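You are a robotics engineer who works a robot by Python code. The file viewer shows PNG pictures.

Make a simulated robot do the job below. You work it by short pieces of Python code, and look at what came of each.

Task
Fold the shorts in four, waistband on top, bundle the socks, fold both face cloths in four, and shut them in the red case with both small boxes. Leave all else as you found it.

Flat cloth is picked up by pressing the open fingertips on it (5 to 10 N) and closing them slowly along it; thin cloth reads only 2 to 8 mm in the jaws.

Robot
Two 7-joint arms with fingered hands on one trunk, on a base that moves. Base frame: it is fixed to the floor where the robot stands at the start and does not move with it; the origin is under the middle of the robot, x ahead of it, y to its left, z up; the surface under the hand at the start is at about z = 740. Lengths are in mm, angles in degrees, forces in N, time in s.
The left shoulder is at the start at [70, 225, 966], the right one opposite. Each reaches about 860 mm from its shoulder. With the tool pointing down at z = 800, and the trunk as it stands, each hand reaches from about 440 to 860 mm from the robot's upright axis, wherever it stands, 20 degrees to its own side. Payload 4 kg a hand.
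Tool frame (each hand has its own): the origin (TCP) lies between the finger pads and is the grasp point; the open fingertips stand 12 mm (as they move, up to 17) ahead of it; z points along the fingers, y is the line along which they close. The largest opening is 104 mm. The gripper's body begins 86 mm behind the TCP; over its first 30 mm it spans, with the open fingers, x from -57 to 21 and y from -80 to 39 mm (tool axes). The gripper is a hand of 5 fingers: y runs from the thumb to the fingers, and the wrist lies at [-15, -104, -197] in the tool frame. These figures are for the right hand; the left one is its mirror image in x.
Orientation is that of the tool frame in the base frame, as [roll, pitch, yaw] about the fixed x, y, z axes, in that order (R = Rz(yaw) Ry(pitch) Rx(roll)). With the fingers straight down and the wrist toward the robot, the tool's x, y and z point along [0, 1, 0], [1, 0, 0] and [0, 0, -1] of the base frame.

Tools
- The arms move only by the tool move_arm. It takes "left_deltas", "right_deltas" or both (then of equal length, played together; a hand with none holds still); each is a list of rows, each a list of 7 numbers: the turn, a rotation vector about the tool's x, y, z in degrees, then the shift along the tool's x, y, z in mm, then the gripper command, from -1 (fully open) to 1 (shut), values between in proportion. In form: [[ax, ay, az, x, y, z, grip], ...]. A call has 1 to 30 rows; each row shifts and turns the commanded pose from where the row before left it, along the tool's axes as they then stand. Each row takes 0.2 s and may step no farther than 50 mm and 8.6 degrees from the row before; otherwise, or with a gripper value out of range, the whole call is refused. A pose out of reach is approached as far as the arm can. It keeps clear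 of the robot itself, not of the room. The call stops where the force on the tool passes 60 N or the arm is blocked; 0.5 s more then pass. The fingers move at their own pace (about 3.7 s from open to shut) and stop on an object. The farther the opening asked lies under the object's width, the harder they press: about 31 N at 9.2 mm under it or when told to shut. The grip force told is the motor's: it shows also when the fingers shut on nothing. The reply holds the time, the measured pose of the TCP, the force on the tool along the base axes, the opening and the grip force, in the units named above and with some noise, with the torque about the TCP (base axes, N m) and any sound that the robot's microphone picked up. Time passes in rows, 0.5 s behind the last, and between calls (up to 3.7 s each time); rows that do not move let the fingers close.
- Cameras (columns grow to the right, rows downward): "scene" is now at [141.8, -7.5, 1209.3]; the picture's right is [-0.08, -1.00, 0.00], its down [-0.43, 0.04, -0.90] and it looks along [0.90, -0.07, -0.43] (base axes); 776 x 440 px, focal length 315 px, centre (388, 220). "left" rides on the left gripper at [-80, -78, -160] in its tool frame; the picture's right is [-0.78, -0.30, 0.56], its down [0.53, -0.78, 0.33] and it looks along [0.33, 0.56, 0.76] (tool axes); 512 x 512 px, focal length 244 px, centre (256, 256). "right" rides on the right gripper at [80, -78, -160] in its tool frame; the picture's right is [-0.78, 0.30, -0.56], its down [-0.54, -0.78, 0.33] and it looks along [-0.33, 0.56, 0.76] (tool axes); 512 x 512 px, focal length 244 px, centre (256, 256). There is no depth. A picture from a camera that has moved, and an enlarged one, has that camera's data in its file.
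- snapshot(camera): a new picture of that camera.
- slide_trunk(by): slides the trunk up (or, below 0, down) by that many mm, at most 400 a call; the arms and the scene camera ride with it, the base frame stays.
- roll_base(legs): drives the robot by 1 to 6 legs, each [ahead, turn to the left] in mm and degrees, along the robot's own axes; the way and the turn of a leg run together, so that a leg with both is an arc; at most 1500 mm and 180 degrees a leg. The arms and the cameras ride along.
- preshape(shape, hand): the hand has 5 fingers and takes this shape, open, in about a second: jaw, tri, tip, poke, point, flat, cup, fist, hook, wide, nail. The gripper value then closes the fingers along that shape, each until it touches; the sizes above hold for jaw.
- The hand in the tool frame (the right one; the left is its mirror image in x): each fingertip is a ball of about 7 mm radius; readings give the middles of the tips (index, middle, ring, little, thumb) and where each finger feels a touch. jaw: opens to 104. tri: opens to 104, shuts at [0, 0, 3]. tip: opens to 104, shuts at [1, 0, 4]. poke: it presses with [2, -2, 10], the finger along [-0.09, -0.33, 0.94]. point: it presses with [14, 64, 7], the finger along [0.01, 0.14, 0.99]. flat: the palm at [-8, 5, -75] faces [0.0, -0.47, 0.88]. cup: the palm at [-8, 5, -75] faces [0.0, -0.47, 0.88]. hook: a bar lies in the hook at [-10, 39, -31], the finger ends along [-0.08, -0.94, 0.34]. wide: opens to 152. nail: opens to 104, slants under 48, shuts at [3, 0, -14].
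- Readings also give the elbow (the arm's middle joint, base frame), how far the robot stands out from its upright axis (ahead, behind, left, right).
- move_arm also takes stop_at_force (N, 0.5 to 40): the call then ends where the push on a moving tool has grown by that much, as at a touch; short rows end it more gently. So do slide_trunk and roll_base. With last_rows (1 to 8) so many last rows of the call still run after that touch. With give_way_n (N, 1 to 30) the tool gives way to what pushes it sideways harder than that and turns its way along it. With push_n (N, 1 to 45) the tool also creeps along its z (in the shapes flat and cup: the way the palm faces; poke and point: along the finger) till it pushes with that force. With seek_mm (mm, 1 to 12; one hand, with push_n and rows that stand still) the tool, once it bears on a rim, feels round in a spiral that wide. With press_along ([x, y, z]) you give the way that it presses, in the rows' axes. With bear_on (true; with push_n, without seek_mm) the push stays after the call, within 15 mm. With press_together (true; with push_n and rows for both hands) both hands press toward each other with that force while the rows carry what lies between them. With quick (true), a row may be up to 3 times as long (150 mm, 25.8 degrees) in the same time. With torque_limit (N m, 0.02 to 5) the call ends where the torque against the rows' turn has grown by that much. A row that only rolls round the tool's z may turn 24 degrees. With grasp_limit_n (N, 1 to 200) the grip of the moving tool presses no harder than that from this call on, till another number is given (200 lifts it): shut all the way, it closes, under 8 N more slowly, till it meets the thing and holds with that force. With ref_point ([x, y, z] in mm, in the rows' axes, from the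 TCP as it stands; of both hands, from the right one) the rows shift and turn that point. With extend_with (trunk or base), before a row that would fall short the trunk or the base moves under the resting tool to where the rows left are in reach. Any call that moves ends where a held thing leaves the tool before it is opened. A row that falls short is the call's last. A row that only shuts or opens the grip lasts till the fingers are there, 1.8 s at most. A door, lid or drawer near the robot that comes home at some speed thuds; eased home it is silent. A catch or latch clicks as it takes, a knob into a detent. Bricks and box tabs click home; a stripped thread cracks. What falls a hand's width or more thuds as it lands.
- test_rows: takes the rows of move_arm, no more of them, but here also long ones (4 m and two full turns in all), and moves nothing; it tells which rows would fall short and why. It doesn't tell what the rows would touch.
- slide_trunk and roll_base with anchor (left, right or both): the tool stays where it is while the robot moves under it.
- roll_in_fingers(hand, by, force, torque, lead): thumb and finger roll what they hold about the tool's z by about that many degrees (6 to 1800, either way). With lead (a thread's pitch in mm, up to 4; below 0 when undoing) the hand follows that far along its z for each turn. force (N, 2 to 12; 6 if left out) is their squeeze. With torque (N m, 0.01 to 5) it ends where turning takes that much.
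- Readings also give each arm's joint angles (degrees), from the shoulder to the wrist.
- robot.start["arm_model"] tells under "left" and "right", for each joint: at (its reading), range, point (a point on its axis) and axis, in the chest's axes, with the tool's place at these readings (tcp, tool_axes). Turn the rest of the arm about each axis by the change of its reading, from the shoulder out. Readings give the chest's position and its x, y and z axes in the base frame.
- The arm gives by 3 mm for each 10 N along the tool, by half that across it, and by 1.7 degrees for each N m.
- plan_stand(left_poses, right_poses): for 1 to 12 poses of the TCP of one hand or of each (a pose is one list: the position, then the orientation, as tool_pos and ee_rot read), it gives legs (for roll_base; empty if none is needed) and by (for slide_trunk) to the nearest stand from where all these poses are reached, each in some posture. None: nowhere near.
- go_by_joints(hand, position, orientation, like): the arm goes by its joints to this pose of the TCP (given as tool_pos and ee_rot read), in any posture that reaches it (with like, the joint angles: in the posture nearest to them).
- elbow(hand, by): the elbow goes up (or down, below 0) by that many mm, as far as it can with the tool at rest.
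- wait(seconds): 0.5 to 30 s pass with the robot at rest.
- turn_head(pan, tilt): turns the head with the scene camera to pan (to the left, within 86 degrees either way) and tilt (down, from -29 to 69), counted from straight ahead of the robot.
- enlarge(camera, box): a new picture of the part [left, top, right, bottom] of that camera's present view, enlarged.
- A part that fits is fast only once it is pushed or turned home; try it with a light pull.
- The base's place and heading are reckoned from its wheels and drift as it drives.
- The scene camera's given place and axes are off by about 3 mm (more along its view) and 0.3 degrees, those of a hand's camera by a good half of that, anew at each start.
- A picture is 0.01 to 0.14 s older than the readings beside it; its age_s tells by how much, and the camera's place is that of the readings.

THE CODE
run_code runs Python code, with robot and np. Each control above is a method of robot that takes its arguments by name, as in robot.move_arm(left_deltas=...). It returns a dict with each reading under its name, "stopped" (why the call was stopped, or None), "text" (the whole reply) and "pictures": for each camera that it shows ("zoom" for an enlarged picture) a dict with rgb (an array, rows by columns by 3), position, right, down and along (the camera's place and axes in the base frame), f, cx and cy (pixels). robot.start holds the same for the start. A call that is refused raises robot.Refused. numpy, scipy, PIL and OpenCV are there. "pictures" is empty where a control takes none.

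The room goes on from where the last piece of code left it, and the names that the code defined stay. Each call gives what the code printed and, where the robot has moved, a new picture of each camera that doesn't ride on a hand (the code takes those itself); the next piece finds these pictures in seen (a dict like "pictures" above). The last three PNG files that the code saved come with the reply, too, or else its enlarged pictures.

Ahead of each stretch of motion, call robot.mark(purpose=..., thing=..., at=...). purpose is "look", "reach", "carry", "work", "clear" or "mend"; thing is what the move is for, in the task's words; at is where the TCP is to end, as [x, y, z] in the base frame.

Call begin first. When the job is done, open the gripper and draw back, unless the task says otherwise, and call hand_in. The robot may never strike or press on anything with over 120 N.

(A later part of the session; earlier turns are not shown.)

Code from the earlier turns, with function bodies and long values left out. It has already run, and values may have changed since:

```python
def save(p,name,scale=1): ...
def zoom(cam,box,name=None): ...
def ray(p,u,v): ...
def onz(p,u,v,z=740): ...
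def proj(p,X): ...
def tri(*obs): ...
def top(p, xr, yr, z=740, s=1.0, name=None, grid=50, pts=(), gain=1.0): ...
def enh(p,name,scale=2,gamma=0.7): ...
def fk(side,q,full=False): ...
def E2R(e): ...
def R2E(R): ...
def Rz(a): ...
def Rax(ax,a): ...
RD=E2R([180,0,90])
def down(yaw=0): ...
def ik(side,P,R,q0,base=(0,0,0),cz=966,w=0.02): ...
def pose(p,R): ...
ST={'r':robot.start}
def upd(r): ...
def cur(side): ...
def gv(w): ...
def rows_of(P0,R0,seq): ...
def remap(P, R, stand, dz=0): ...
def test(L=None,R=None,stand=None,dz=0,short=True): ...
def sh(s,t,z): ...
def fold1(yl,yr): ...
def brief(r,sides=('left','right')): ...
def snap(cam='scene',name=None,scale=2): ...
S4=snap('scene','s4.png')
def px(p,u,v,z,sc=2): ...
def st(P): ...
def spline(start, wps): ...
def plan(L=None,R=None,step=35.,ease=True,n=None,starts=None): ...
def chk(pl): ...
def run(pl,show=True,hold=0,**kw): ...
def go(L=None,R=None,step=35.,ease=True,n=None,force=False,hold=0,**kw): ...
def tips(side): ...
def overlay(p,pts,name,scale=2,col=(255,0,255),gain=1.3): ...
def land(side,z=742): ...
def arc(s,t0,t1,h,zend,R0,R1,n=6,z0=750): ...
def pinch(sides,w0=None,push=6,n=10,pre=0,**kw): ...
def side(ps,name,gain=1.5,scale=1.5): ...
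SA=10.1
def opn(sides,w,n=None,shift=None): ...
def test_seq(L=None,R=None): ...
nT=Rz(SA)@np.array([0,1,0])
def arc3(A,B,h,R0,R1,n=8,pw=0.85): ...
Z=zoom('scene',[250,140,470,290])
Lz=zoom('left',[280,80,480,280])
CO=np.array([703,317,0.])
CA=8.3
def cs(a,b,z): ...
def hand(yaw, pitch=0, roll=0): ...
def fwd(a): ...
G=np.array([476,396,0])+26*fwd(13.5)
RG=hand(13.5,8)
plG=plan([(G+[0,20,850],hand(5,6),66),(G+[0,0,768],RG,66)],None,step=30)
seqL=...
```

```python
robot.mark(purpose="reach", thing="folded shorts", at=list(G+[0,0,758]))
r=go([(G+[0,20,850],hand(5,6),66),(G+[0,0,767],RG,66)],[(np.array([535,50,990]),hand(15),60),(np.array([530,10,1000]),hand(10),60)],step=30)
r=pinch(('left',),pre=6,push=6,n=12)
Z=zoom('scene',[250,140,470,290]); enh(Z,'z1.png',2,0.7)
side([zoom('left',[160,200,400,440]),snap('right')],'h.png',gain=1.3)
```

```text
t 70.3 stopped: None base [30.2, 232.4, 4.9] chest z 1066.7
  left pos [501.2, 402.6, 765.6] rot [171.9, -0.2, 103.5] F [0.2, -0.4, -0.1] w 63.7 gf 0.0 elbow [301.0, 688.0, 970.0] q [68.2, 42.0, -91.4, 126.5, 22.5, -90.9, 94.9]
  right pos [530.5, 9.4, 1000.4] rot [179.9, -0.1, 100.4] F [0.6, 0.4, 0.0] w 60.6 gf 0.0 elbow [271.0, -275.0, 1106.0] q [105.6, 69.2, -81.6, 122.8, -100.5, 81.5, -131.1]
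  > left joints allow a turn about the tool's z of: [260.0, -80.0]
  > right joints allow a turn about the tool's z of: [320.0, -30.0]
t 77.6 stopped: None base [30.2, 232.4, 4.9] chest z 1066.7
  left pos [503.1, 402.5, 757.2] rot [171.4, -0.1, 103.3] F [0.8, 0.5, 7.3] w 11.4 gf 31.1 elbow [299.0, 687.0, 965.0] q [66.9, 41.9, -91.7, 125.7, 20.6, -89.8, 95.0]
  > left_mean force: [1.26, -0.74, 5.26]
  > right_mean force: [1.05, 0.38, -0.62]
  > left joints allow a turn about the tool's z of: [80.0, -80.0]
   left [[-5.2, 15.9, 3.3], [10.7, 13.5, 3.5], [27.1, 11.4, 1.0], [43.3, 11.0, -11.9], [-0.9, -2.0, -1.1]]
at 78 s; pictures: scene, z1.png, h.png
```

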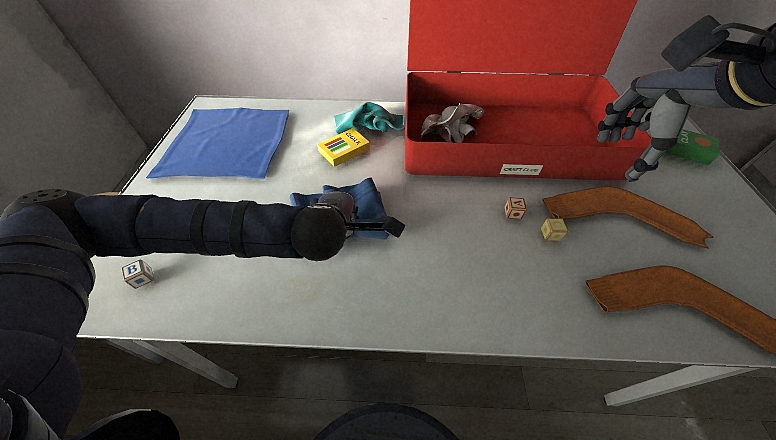

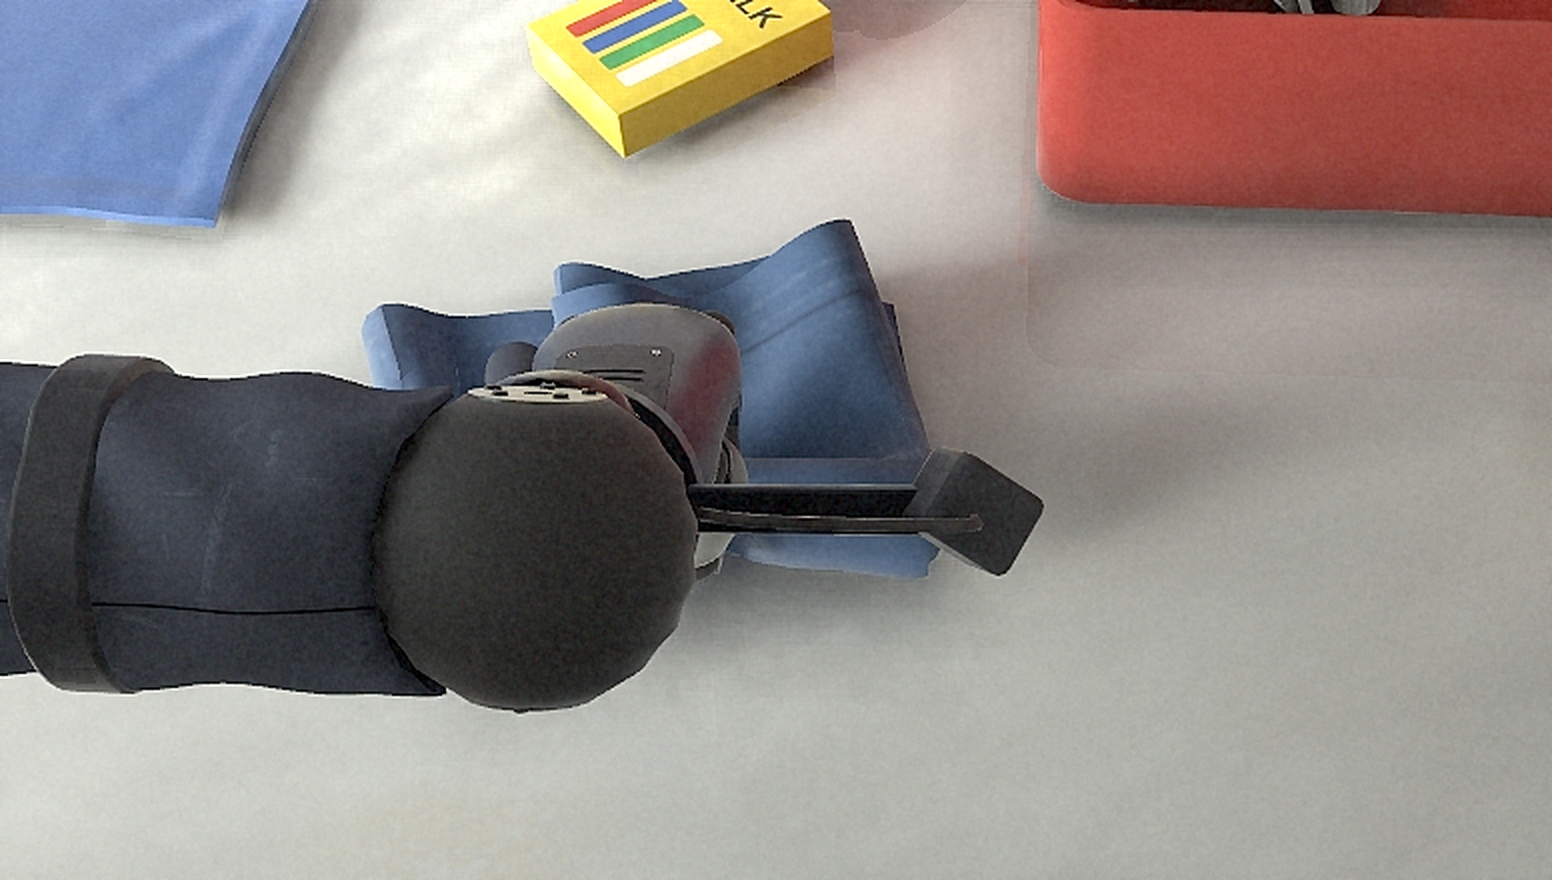

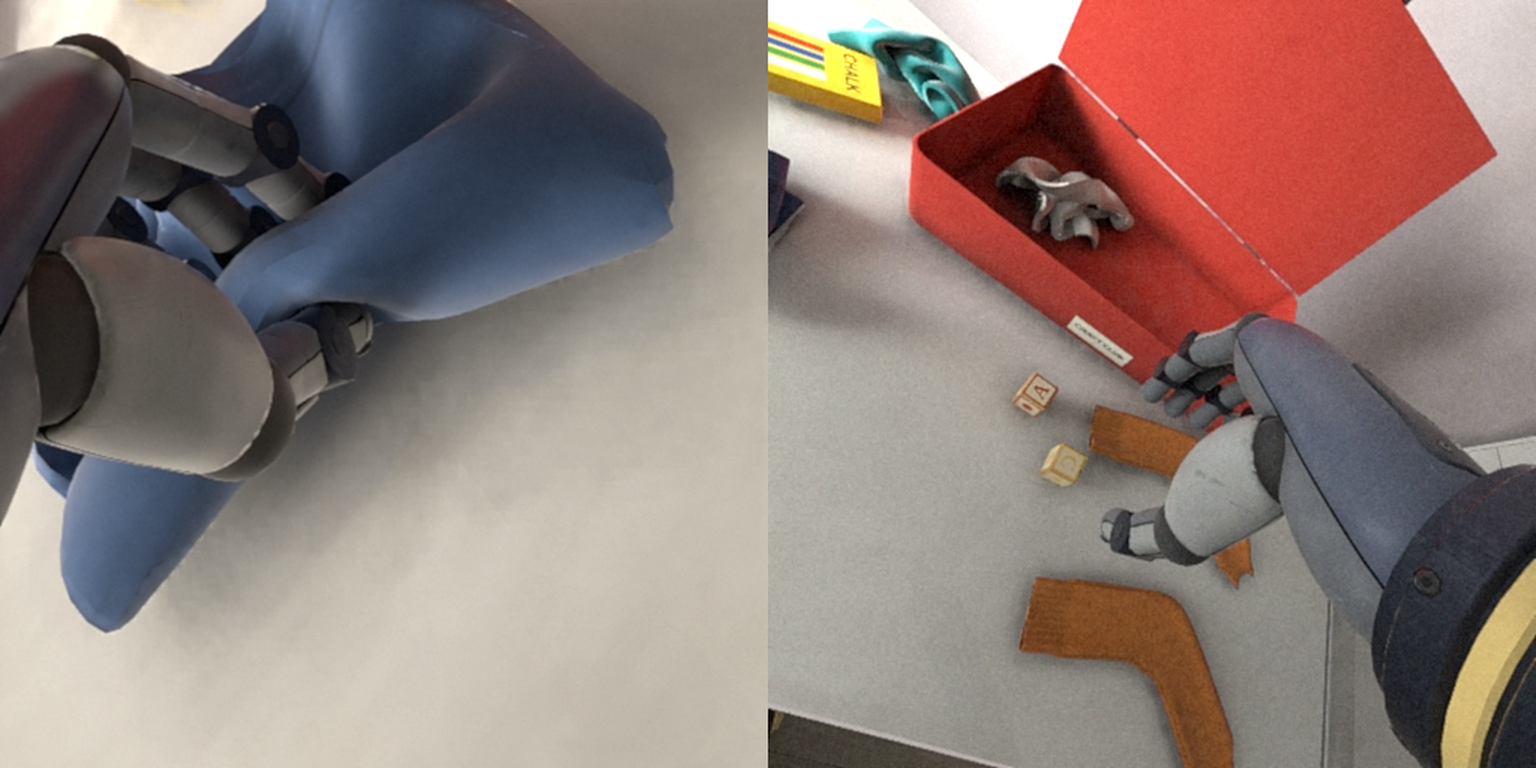

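```python
robot.mark(purpose="carry", thing="folded shorts", at=list(cs(150,425,772)))
r=go([(np.array([535,408,850]),hand(12,14),0),(np.array([600,390,1030]),hand(10,22),0)],None,step=25)
S=snap('scene','s.png')
side([snap('left'),snap('right')],'h.png',gain=1.3)
```

```text
t 81.6 stopped: None base [30.2, 232.4, 4.9] chest z 1067.2
  left pos [602.6, 391.0, 1025.6] rot [158.5, -0.2, 100.1] F [-1.4, -1.8, -1.4] w 4.2 gf 30.6 elbow [343.0, 661.0, 1088.0] q [93.2, 35.5, -74.2, 114.8, 41.4, -94.8, 75.3]
  > left joints allow a turn about the tool's z of: [230.0, -100.0]
at 83 s; pictures: scene, s.png, h.png
```

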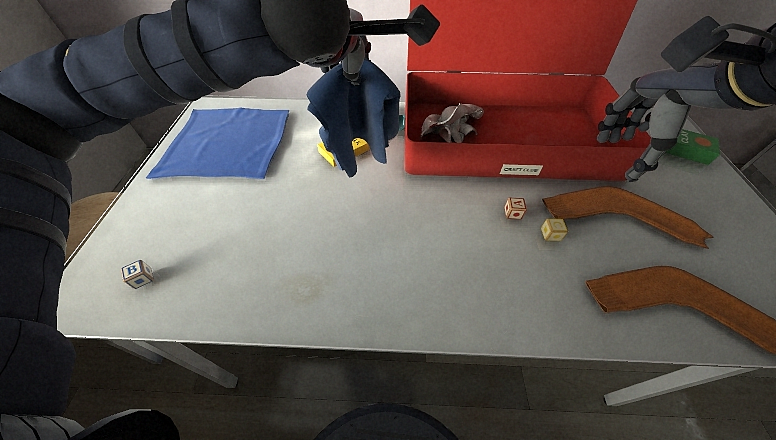

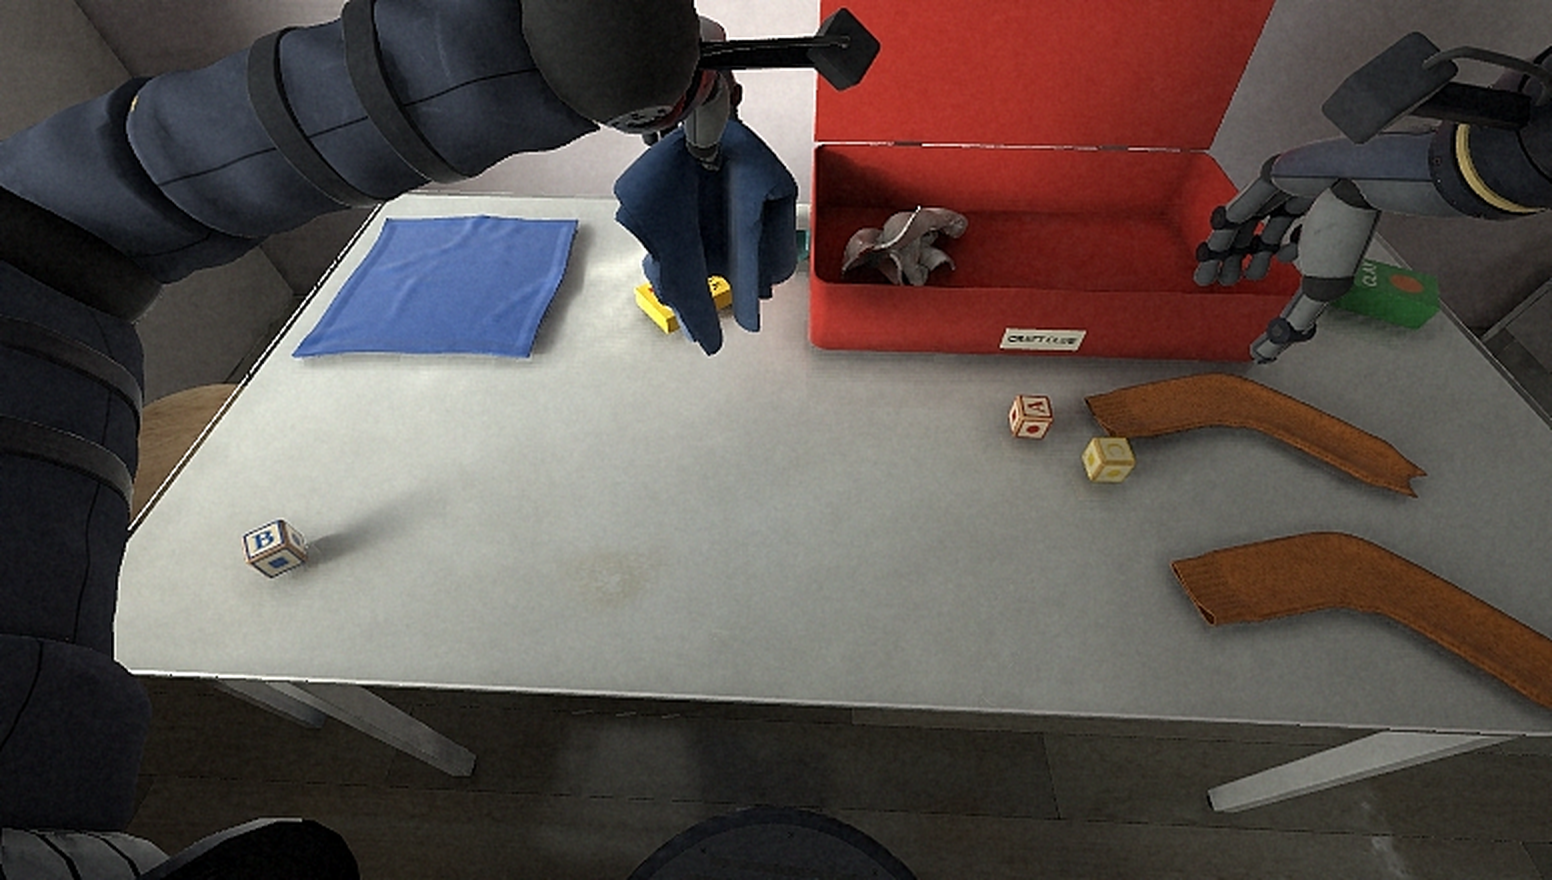

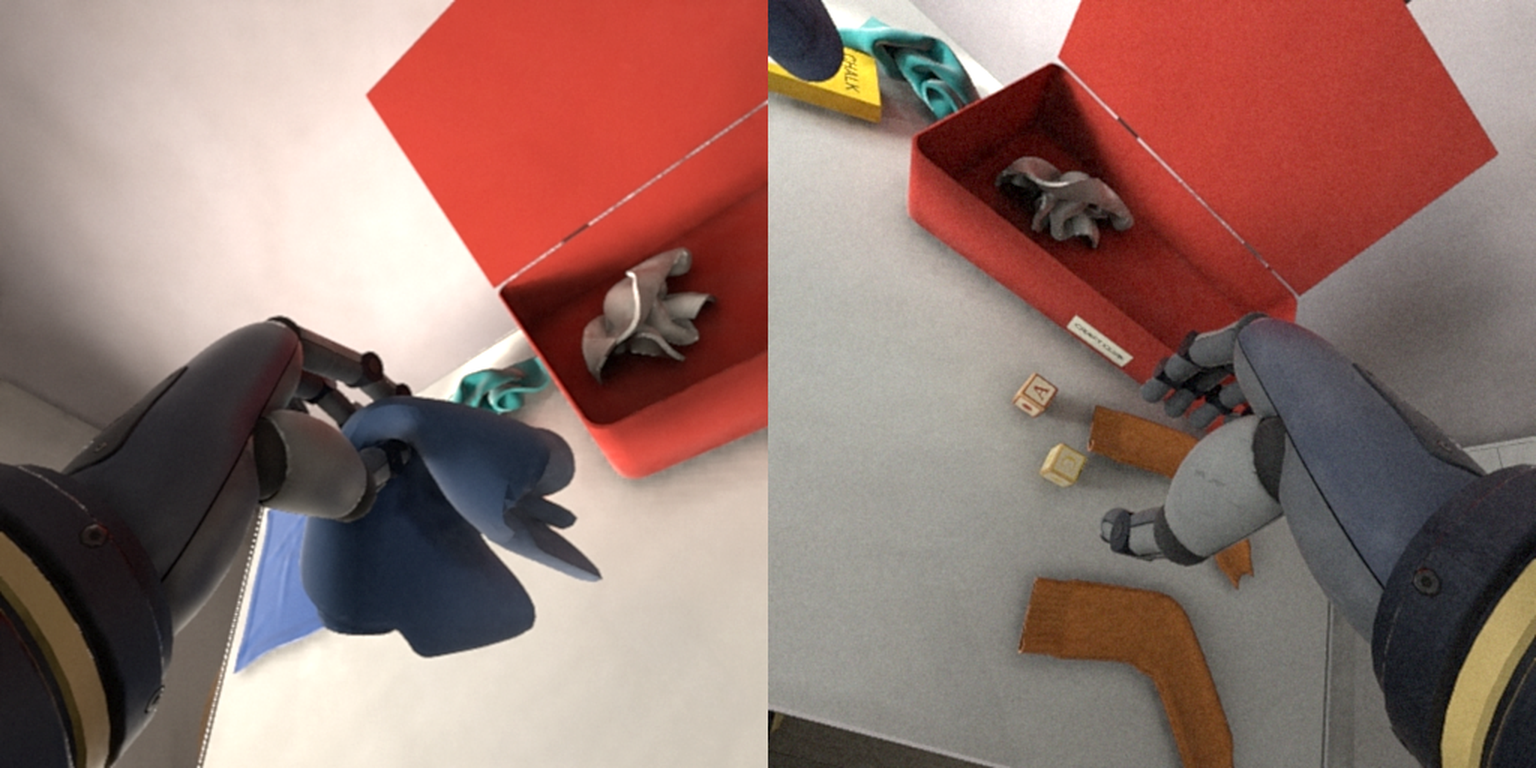

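```python
Z=zoom('scene',[270,40,440,190]); enh(Z,'z1.png',2,0.55)
Zl=zoom('left',[180,240,420,480]); enh(Zl,'z2.png',2,0.55)
```

```text
at 85 s; pictures: z1.png, z2.png
```

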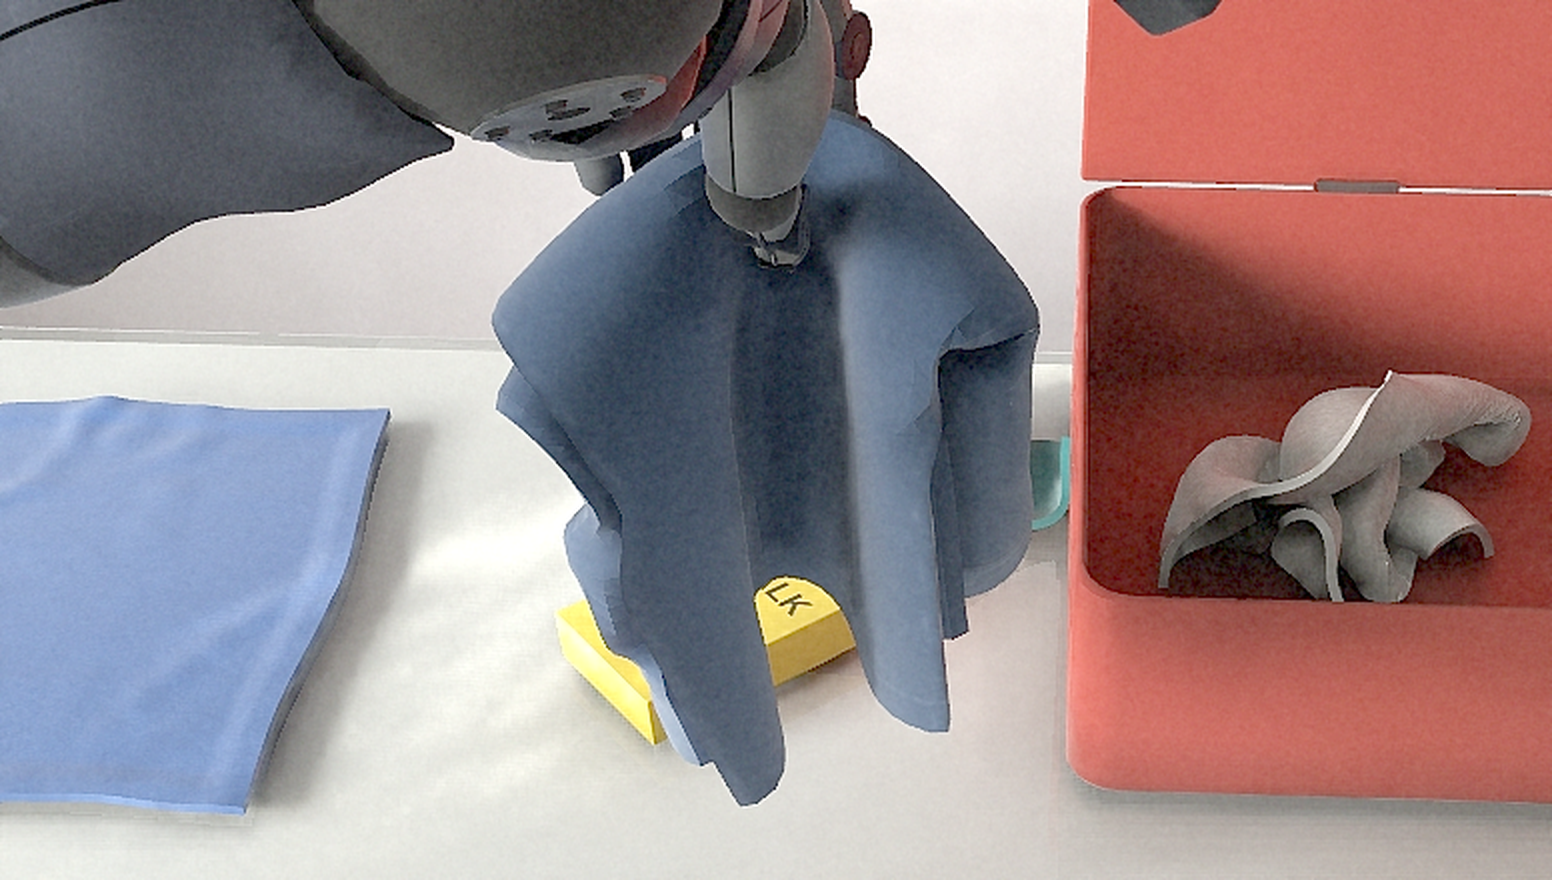

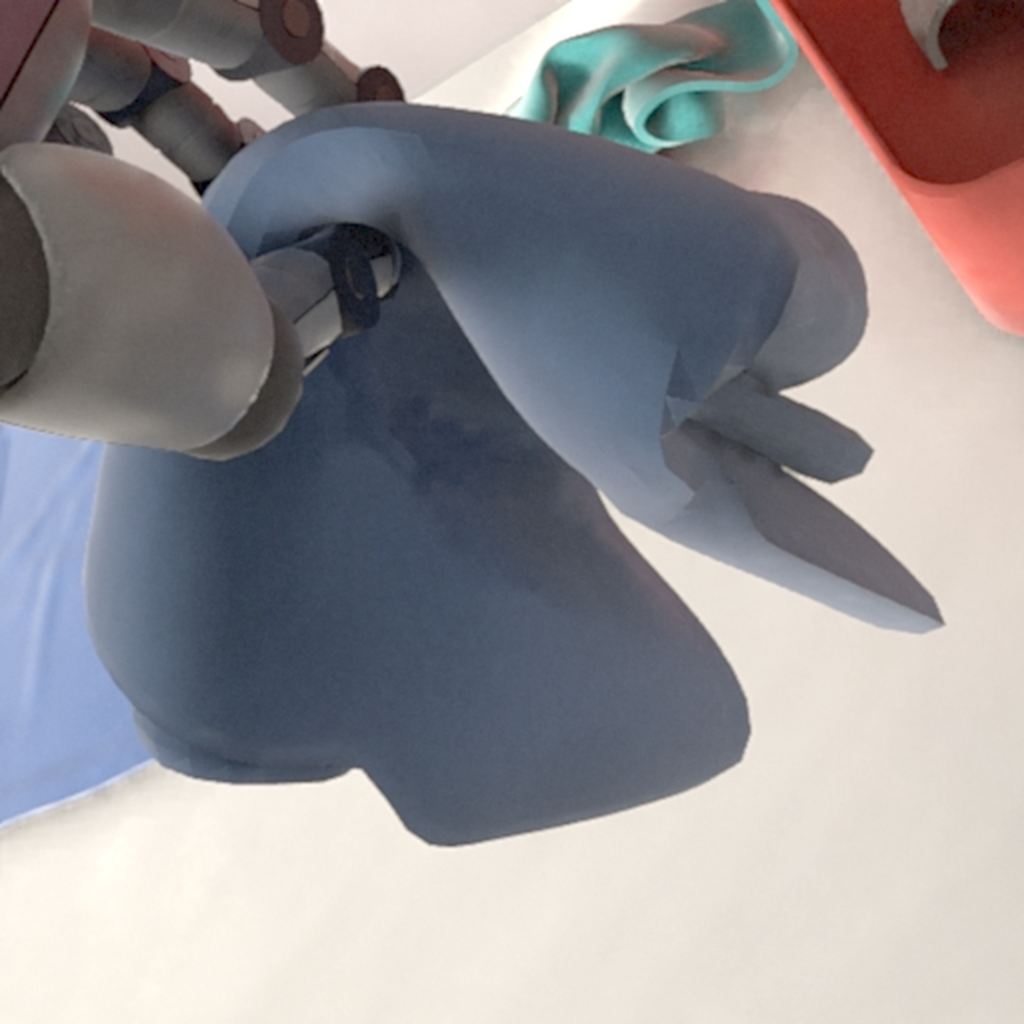

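```python
print('low',tri((Z,745/2,803/2),(Zl,440/2,845/2)),tri((Z,947/2,730/2),(Zl,942/2,624/2)))
def simlegs(legs,start=None):
    x,y,h=start or ST['r']['robot x, y, heading']
    for d,t in legs:
        c=d if abs(t)<1e-6 else 2*d/np.radians(t)*np.sin(np.radians(t)/2)
        x+=c*np.cos(np.radians(h+t/2));y+=c*np.sin(np.radians(h+t/2));h+=t
    return np.round([x,y,h],1)
def ue(x,y): return (x-337)*np.cos(np.radians(8.5))+y*np.sin(np.radians(8.5))
legs=[[0,-89],[320,0],[120,69]]
e=simlegs(legs);print(e,ue(*e[:2]))
```

```text
low (array([521.4, 406.4, 921.7]), [31.3, 31.3]) (array([574.4, 338.9, 882.7]), [1.5, 1.5])
[ 136.3 -171.9  -15.1] -223.9039215499168
at 85 s; pictures: none, as the robot has not moved
```

```python
brief(robot.roll_base(legs=legs))
brief(robot.turn_head(pan=12,tilt=50),())
S=snap('scene','s.png')
top(S,(300,1150),(-600,400),z=742,s=1.3,name='t1.png',gain=1.3)
side([snap('left'),snap('right')],'h.png',gain=1.3)
```

```text
t 93.7 stopped: None base [126.6, -168.3, -16.9] chest z 1067.2
  left pos [716.1, -233.6, 1025.8] rot [158.5, -0.2, 79.0] F [-0.4, -1.0, -0.9] w 3.9 gf 30.7 elbow [574.0, 112.0, 1088.0] q [93.1, 35.3, -74.1, 114.7, 41.3, -95.2, 75.4]
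  right pos [510.3, -562.6, 1000.5] rot [179.9, -0.1, 79.0] F [0.2, -0.5, -0.4] w 60.6 gf 0.0 elbow [165.0, -732.0, 1106.0] q [105.5, 69.1, -81.5, 122.7, -100.6, 81.5, -131.1]
t 94.9 stopped: None base [126.6, -168.3, -16.9] chest z 1067.2
at 97 s; pictures: scene, s.png, t1.png, h.png
```

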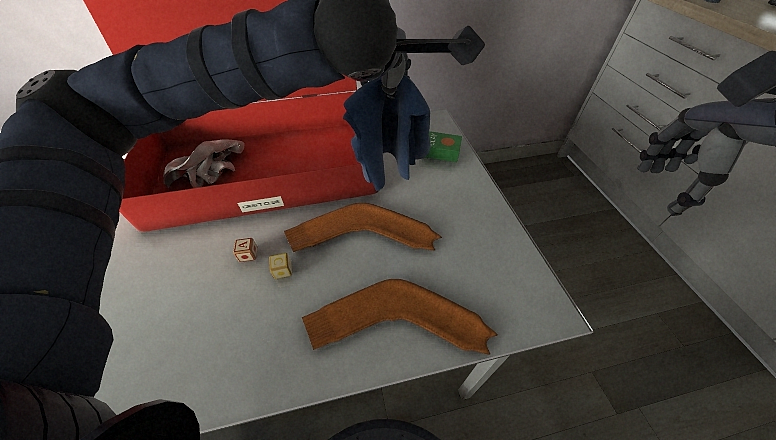

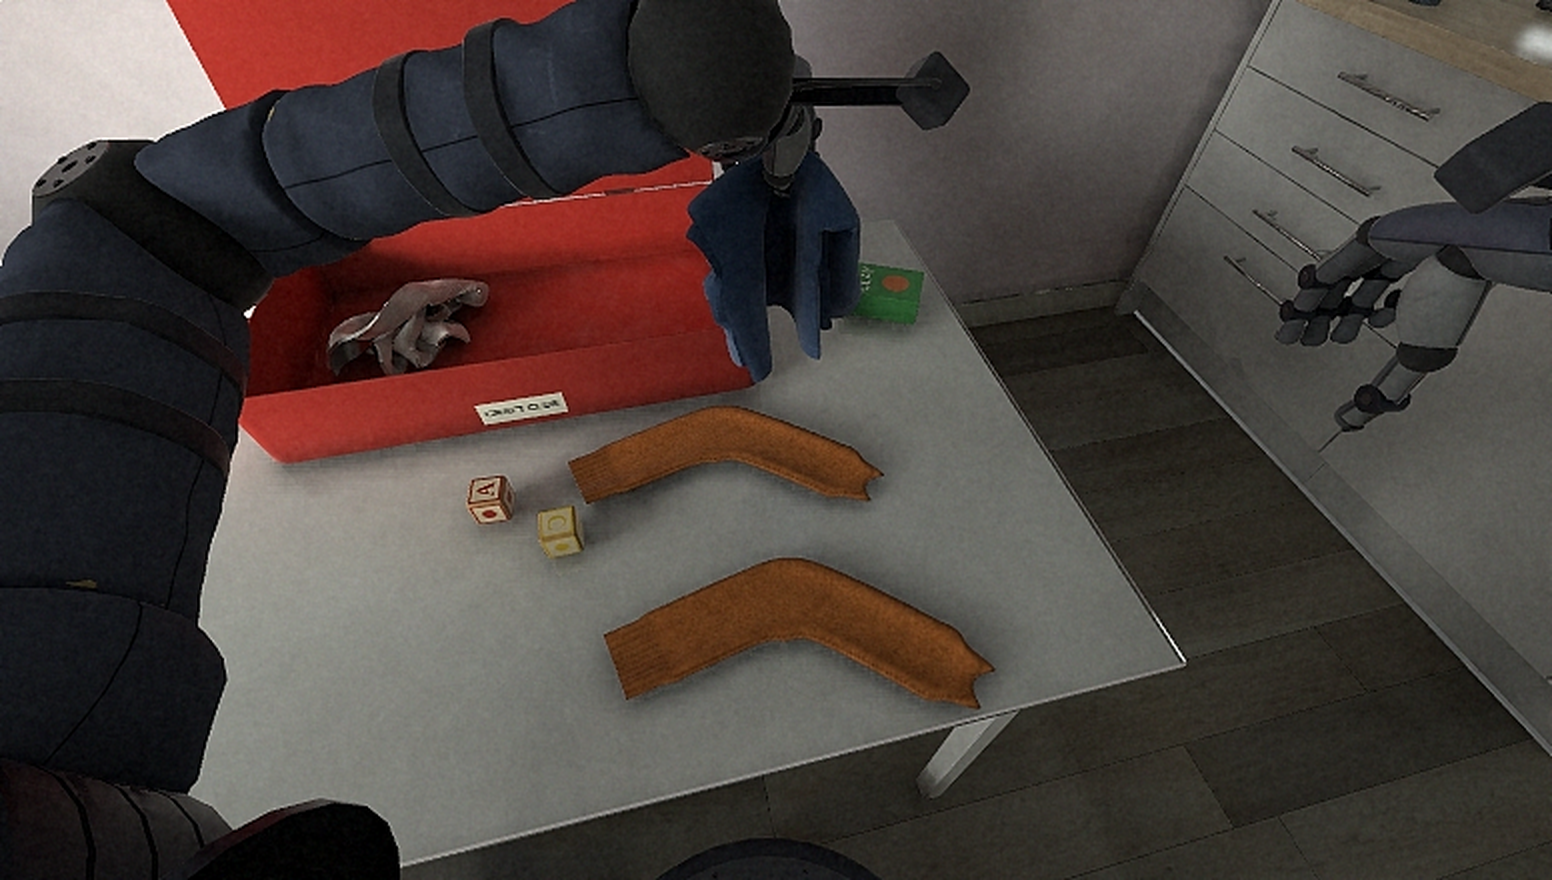

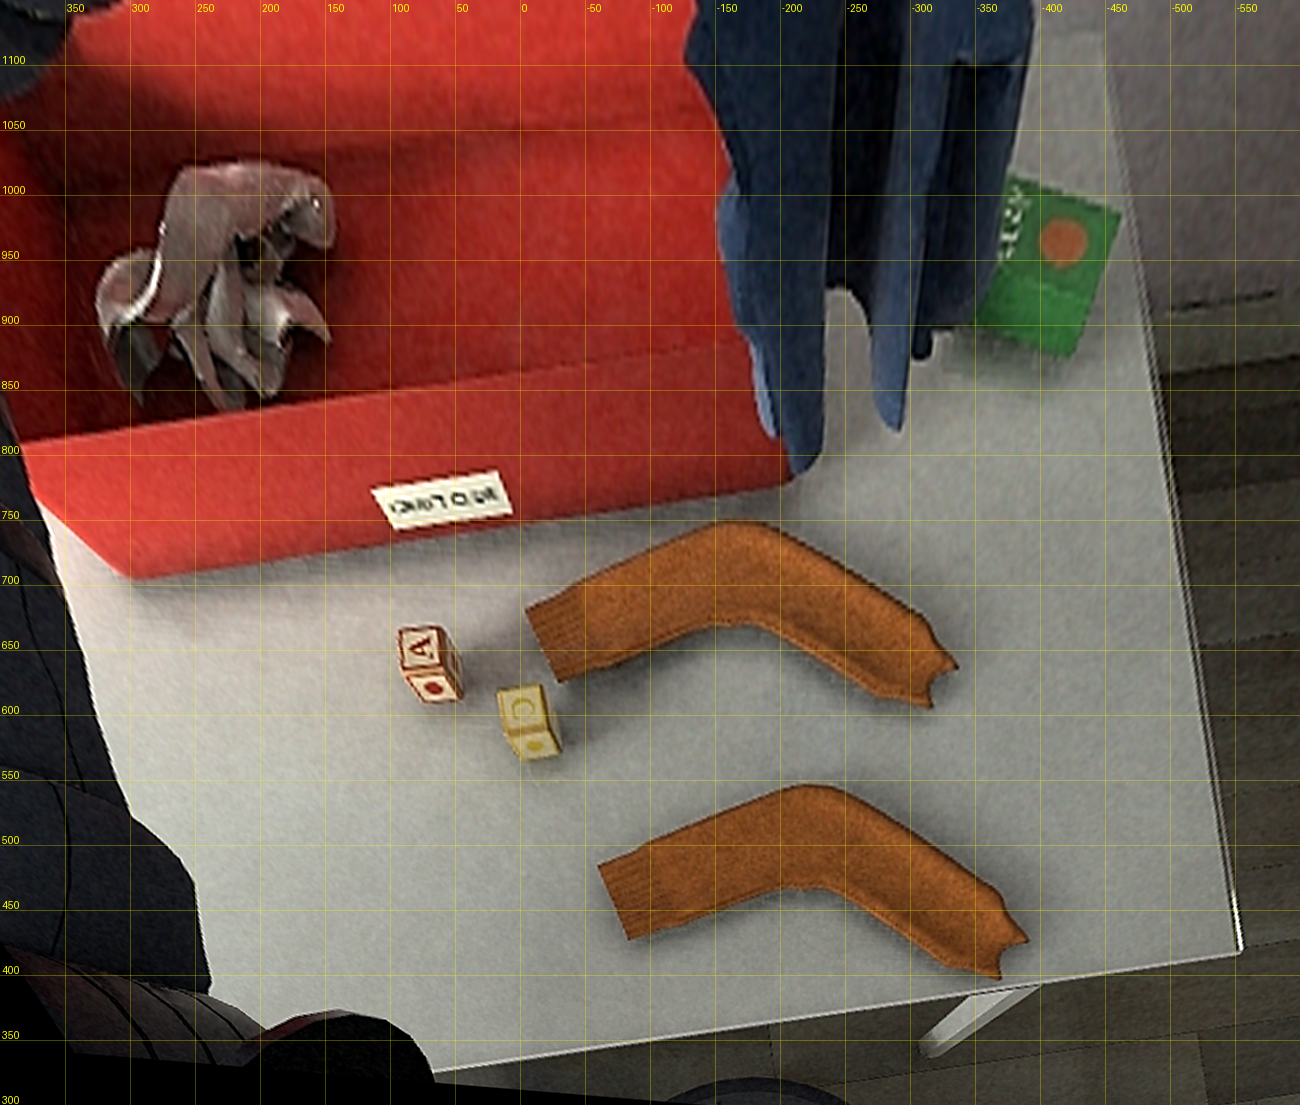

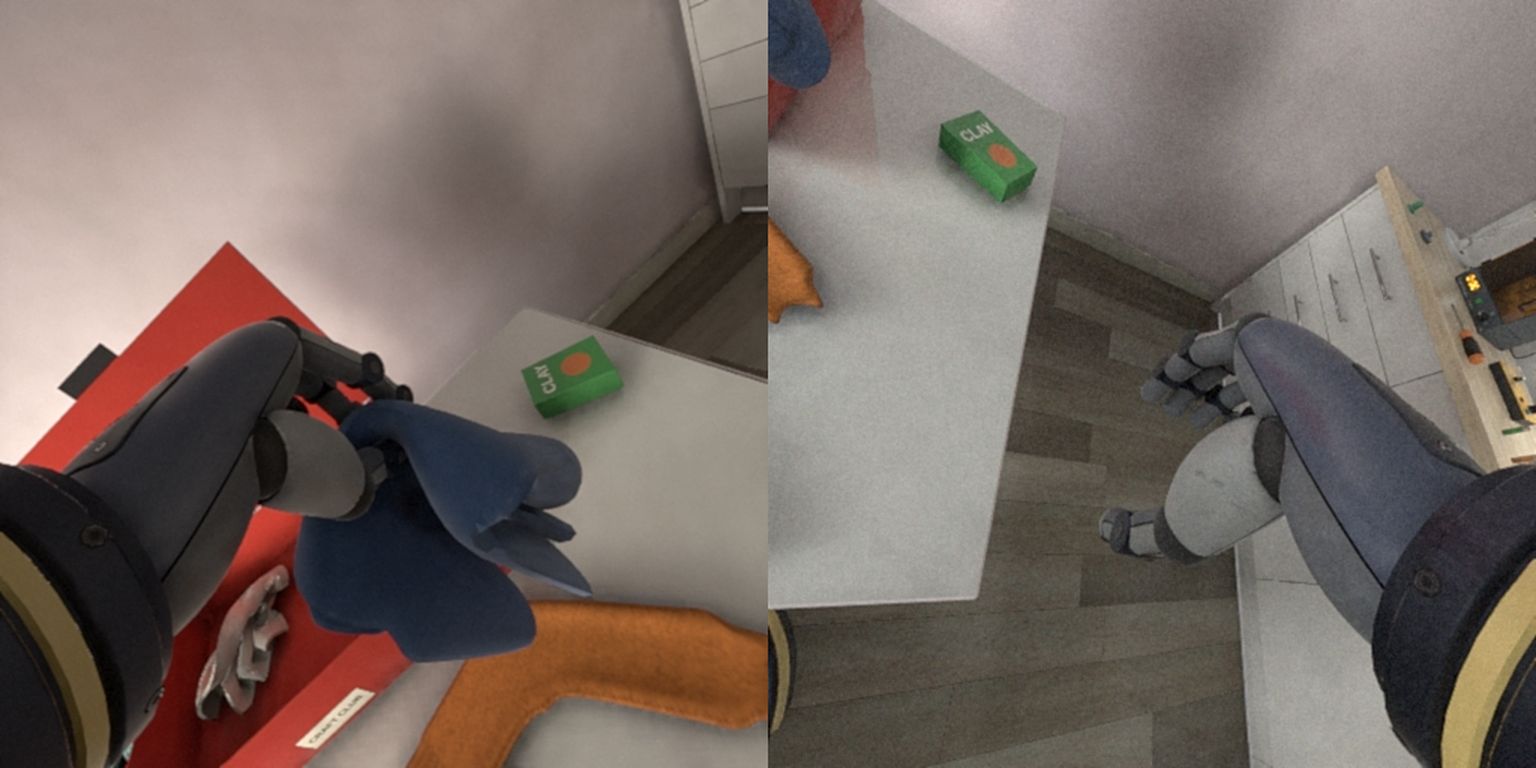

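```python
w1=[(cs(90,520,1030),hand(-40,35),0),(cs(150,480,990),hand(-76,50),0)]
seq=[(w[0],w[1]) for w in w1]+[(cs(150,490,915),hand(-78,50)),(cs(150,465,860),hand(-80,45)),(cs(150,410,800),hand(-81,35)),(cs(150,350,775),hand(-81,28))]
print(test(seq))
r=go(w1,None,step=30)
S=snap('scene','s.png')
side([snap('left'),snap('right')],'h.png',gain=1.3)
```

```text
left hand would fall short: row 3, 4, 5, 6 (row 3: the arm is stretched; short by 10.0 mm and 0.0 degrees; no clear posture reaches the last pose from here; it does with the base 100.0 mm ahead and 0.0 to the left; it does with the tool turned by [24.0, -15.0, 10.0] degrees about the base axes; with extend_with the robot looks for a place from which the rows are in reach)
t 100.3 stopped: None base [126.6, -168.3, -16.9] chest z 1066.4
  left pos [920.4, -136.7, 989.9] rot [129.9, 0.0, 14.1] F [0.4, 0.0, -3.0] w 3.9 gf 31.2 elbow [572.0, 100.0, 1009.0] q [75.6, 31.9, -42.4, 30.0, 133.3, -69.7, -81.0]
  > left joints allow a turn about the tool's z of: [0.0, -50.0]
at 101 s; pictures: scene, s.png, h.png
```

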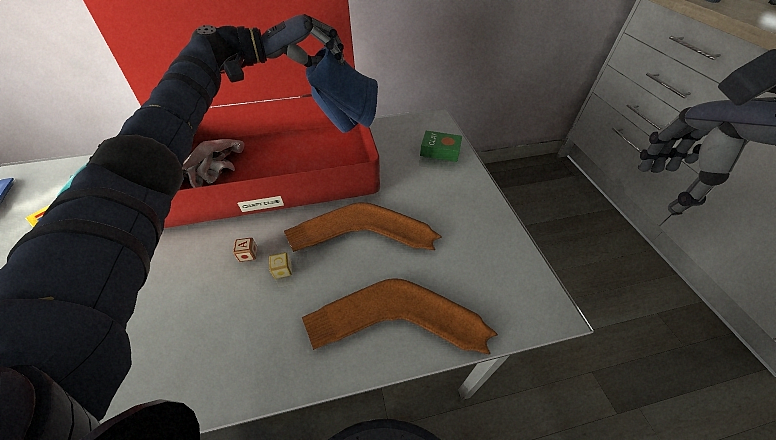

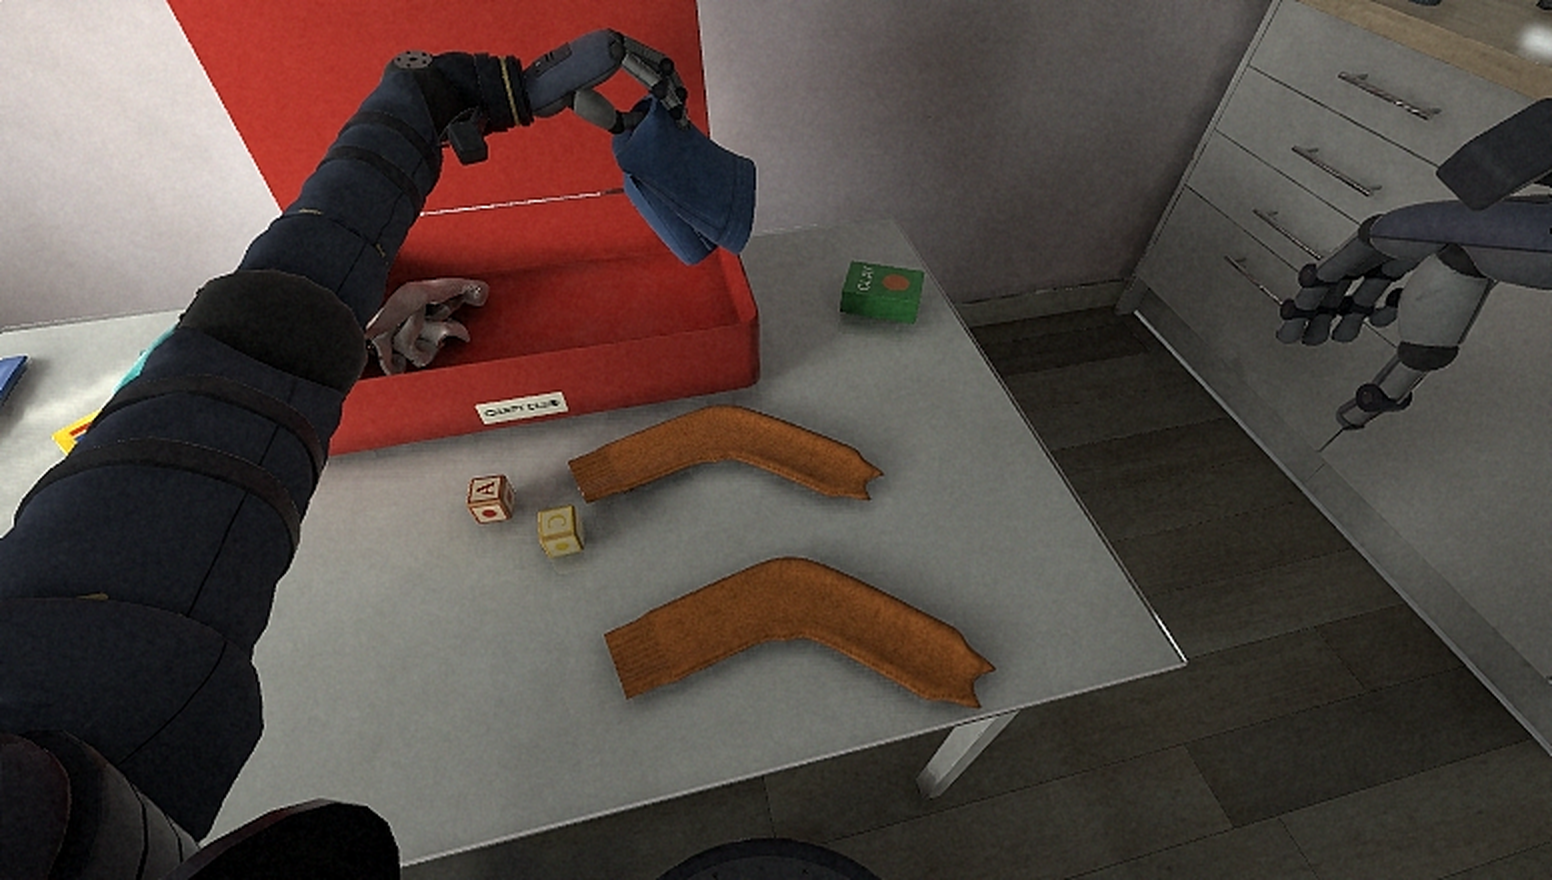

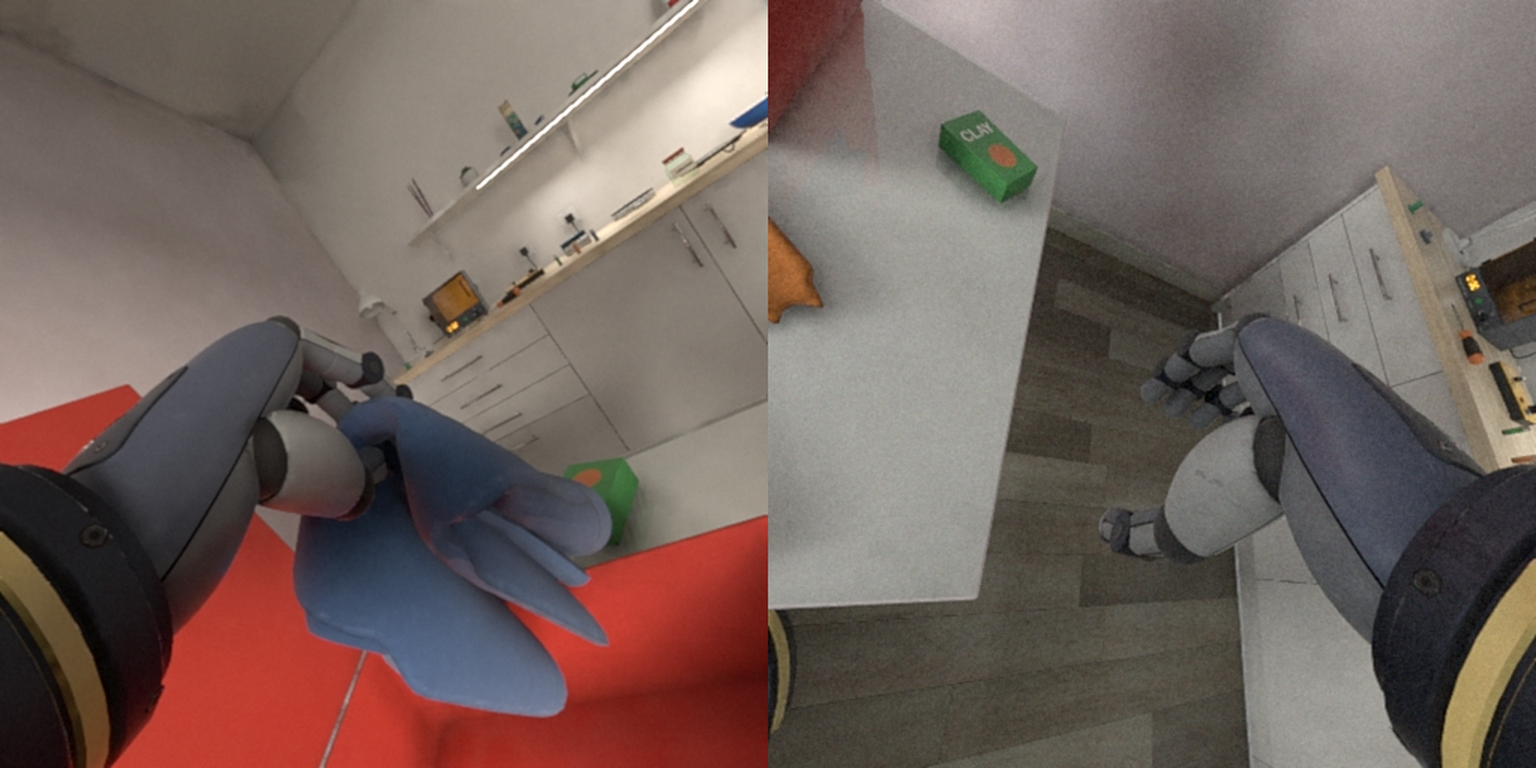

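```python
def ikpath(side,seq,verbose=True):
    r=ST['r']; q=np.array(r[side+'_joint angles']); out=[]
    for w in seq:
        q,e,a=ik(side,w[0],w[1],q,r['robot x, y, heading'],r['chest position'][2])
        P,R,pts=fk(side,q,True); b=r['robot x, y, heading']
        pts=pts@Rz(b[2]).T+[b[0],b[1],r['chest position'][2]]
        out.append((q,pts))
        if verbose: print('q',q.round(),'err',round(e,1),round(a,1),'elbow',pts[3].round(),'wrist',pts[5].round())
    return out
for a,y in((140,-72),(130,-72),(125,-76),(140,-64)):
    seq=[(cs(a,445,930),hand(y,48)),(cs(a,435,870),hand(y,42)),(cs(a,400,815),hand(y,33)),(cs(a,345,777),hand(y-4,24))]
    print(a,y,test(seq))
ikpath('left',seq);
```

```text
140 -72 left hand would fall short: row 4 (row 4: the arm is stretched; short by 3.0 mm and 0.0 degrees; the last pose is in reach with the trunk moved by -50.0 mm; with extend_with the robot looks for a place from which the rows are in reach)
130 -72 every row is in reach
125 -76 every row is in reach
140 -64 every row is in reach
q [ 58.  45. -41.  59. 133. -47. -74.] err 0.0 0.0 elbow [527. 181. 950.] wrist [824.  98. 984.]
q [ 56.  45. -43.  56. 131. -48. -76.] err 0.0 0.0 elbow [525. 178. 941.] wrist [826. 102. 947.]
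q [ 56.  46. -47.  51. 128. -52. -76.] err 0.0 0.0 elbow [523. 183. 943.] wrist [827. 123. 924.]
q [ 60.  45. -51.  40. 124. -63. -81.] err 0.0 0.0 elbow [532. 176. 955.] wrist [839. 164. 915.]
at 103 s; pictures: scene
```

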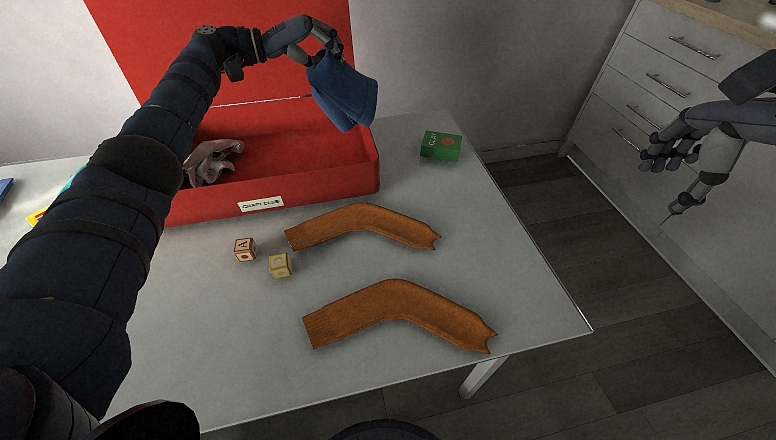

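```python
a,y=130,-73
seq=[(cs(a,445,930),hand(y,48),0),(cs(a,435,870),hand(y,42),0),(cs(a,400,817),hand(y,33),0)]
r=go(seq,None,step=18)
Z=zoom('scene',[200,60,440,230]); enh(Z,'z1.png',2,0.6)
side([snap('left'),snap('right')],'h.png',gain=1.3)
```

```text
t 106.1 stopped: None base [126.6, -168.3, -16.9] chest z 1067.2
  left pos [889.7, -58.8, 816.7] rot [147.1, -0.2, 17.0] F [-0.2, -1.4, -2.0] w 3.9 gf 31.1 elbow [538.0, 153.0, 953.0] q [60.8, 40.7, -46.1, 38.8, 127.6, -66.3, -84.4]
  > left joints allow a turn about the tool's z of: [10.0, -40.0]
at 107 s; pictures: scene, z1.png, h.png
```

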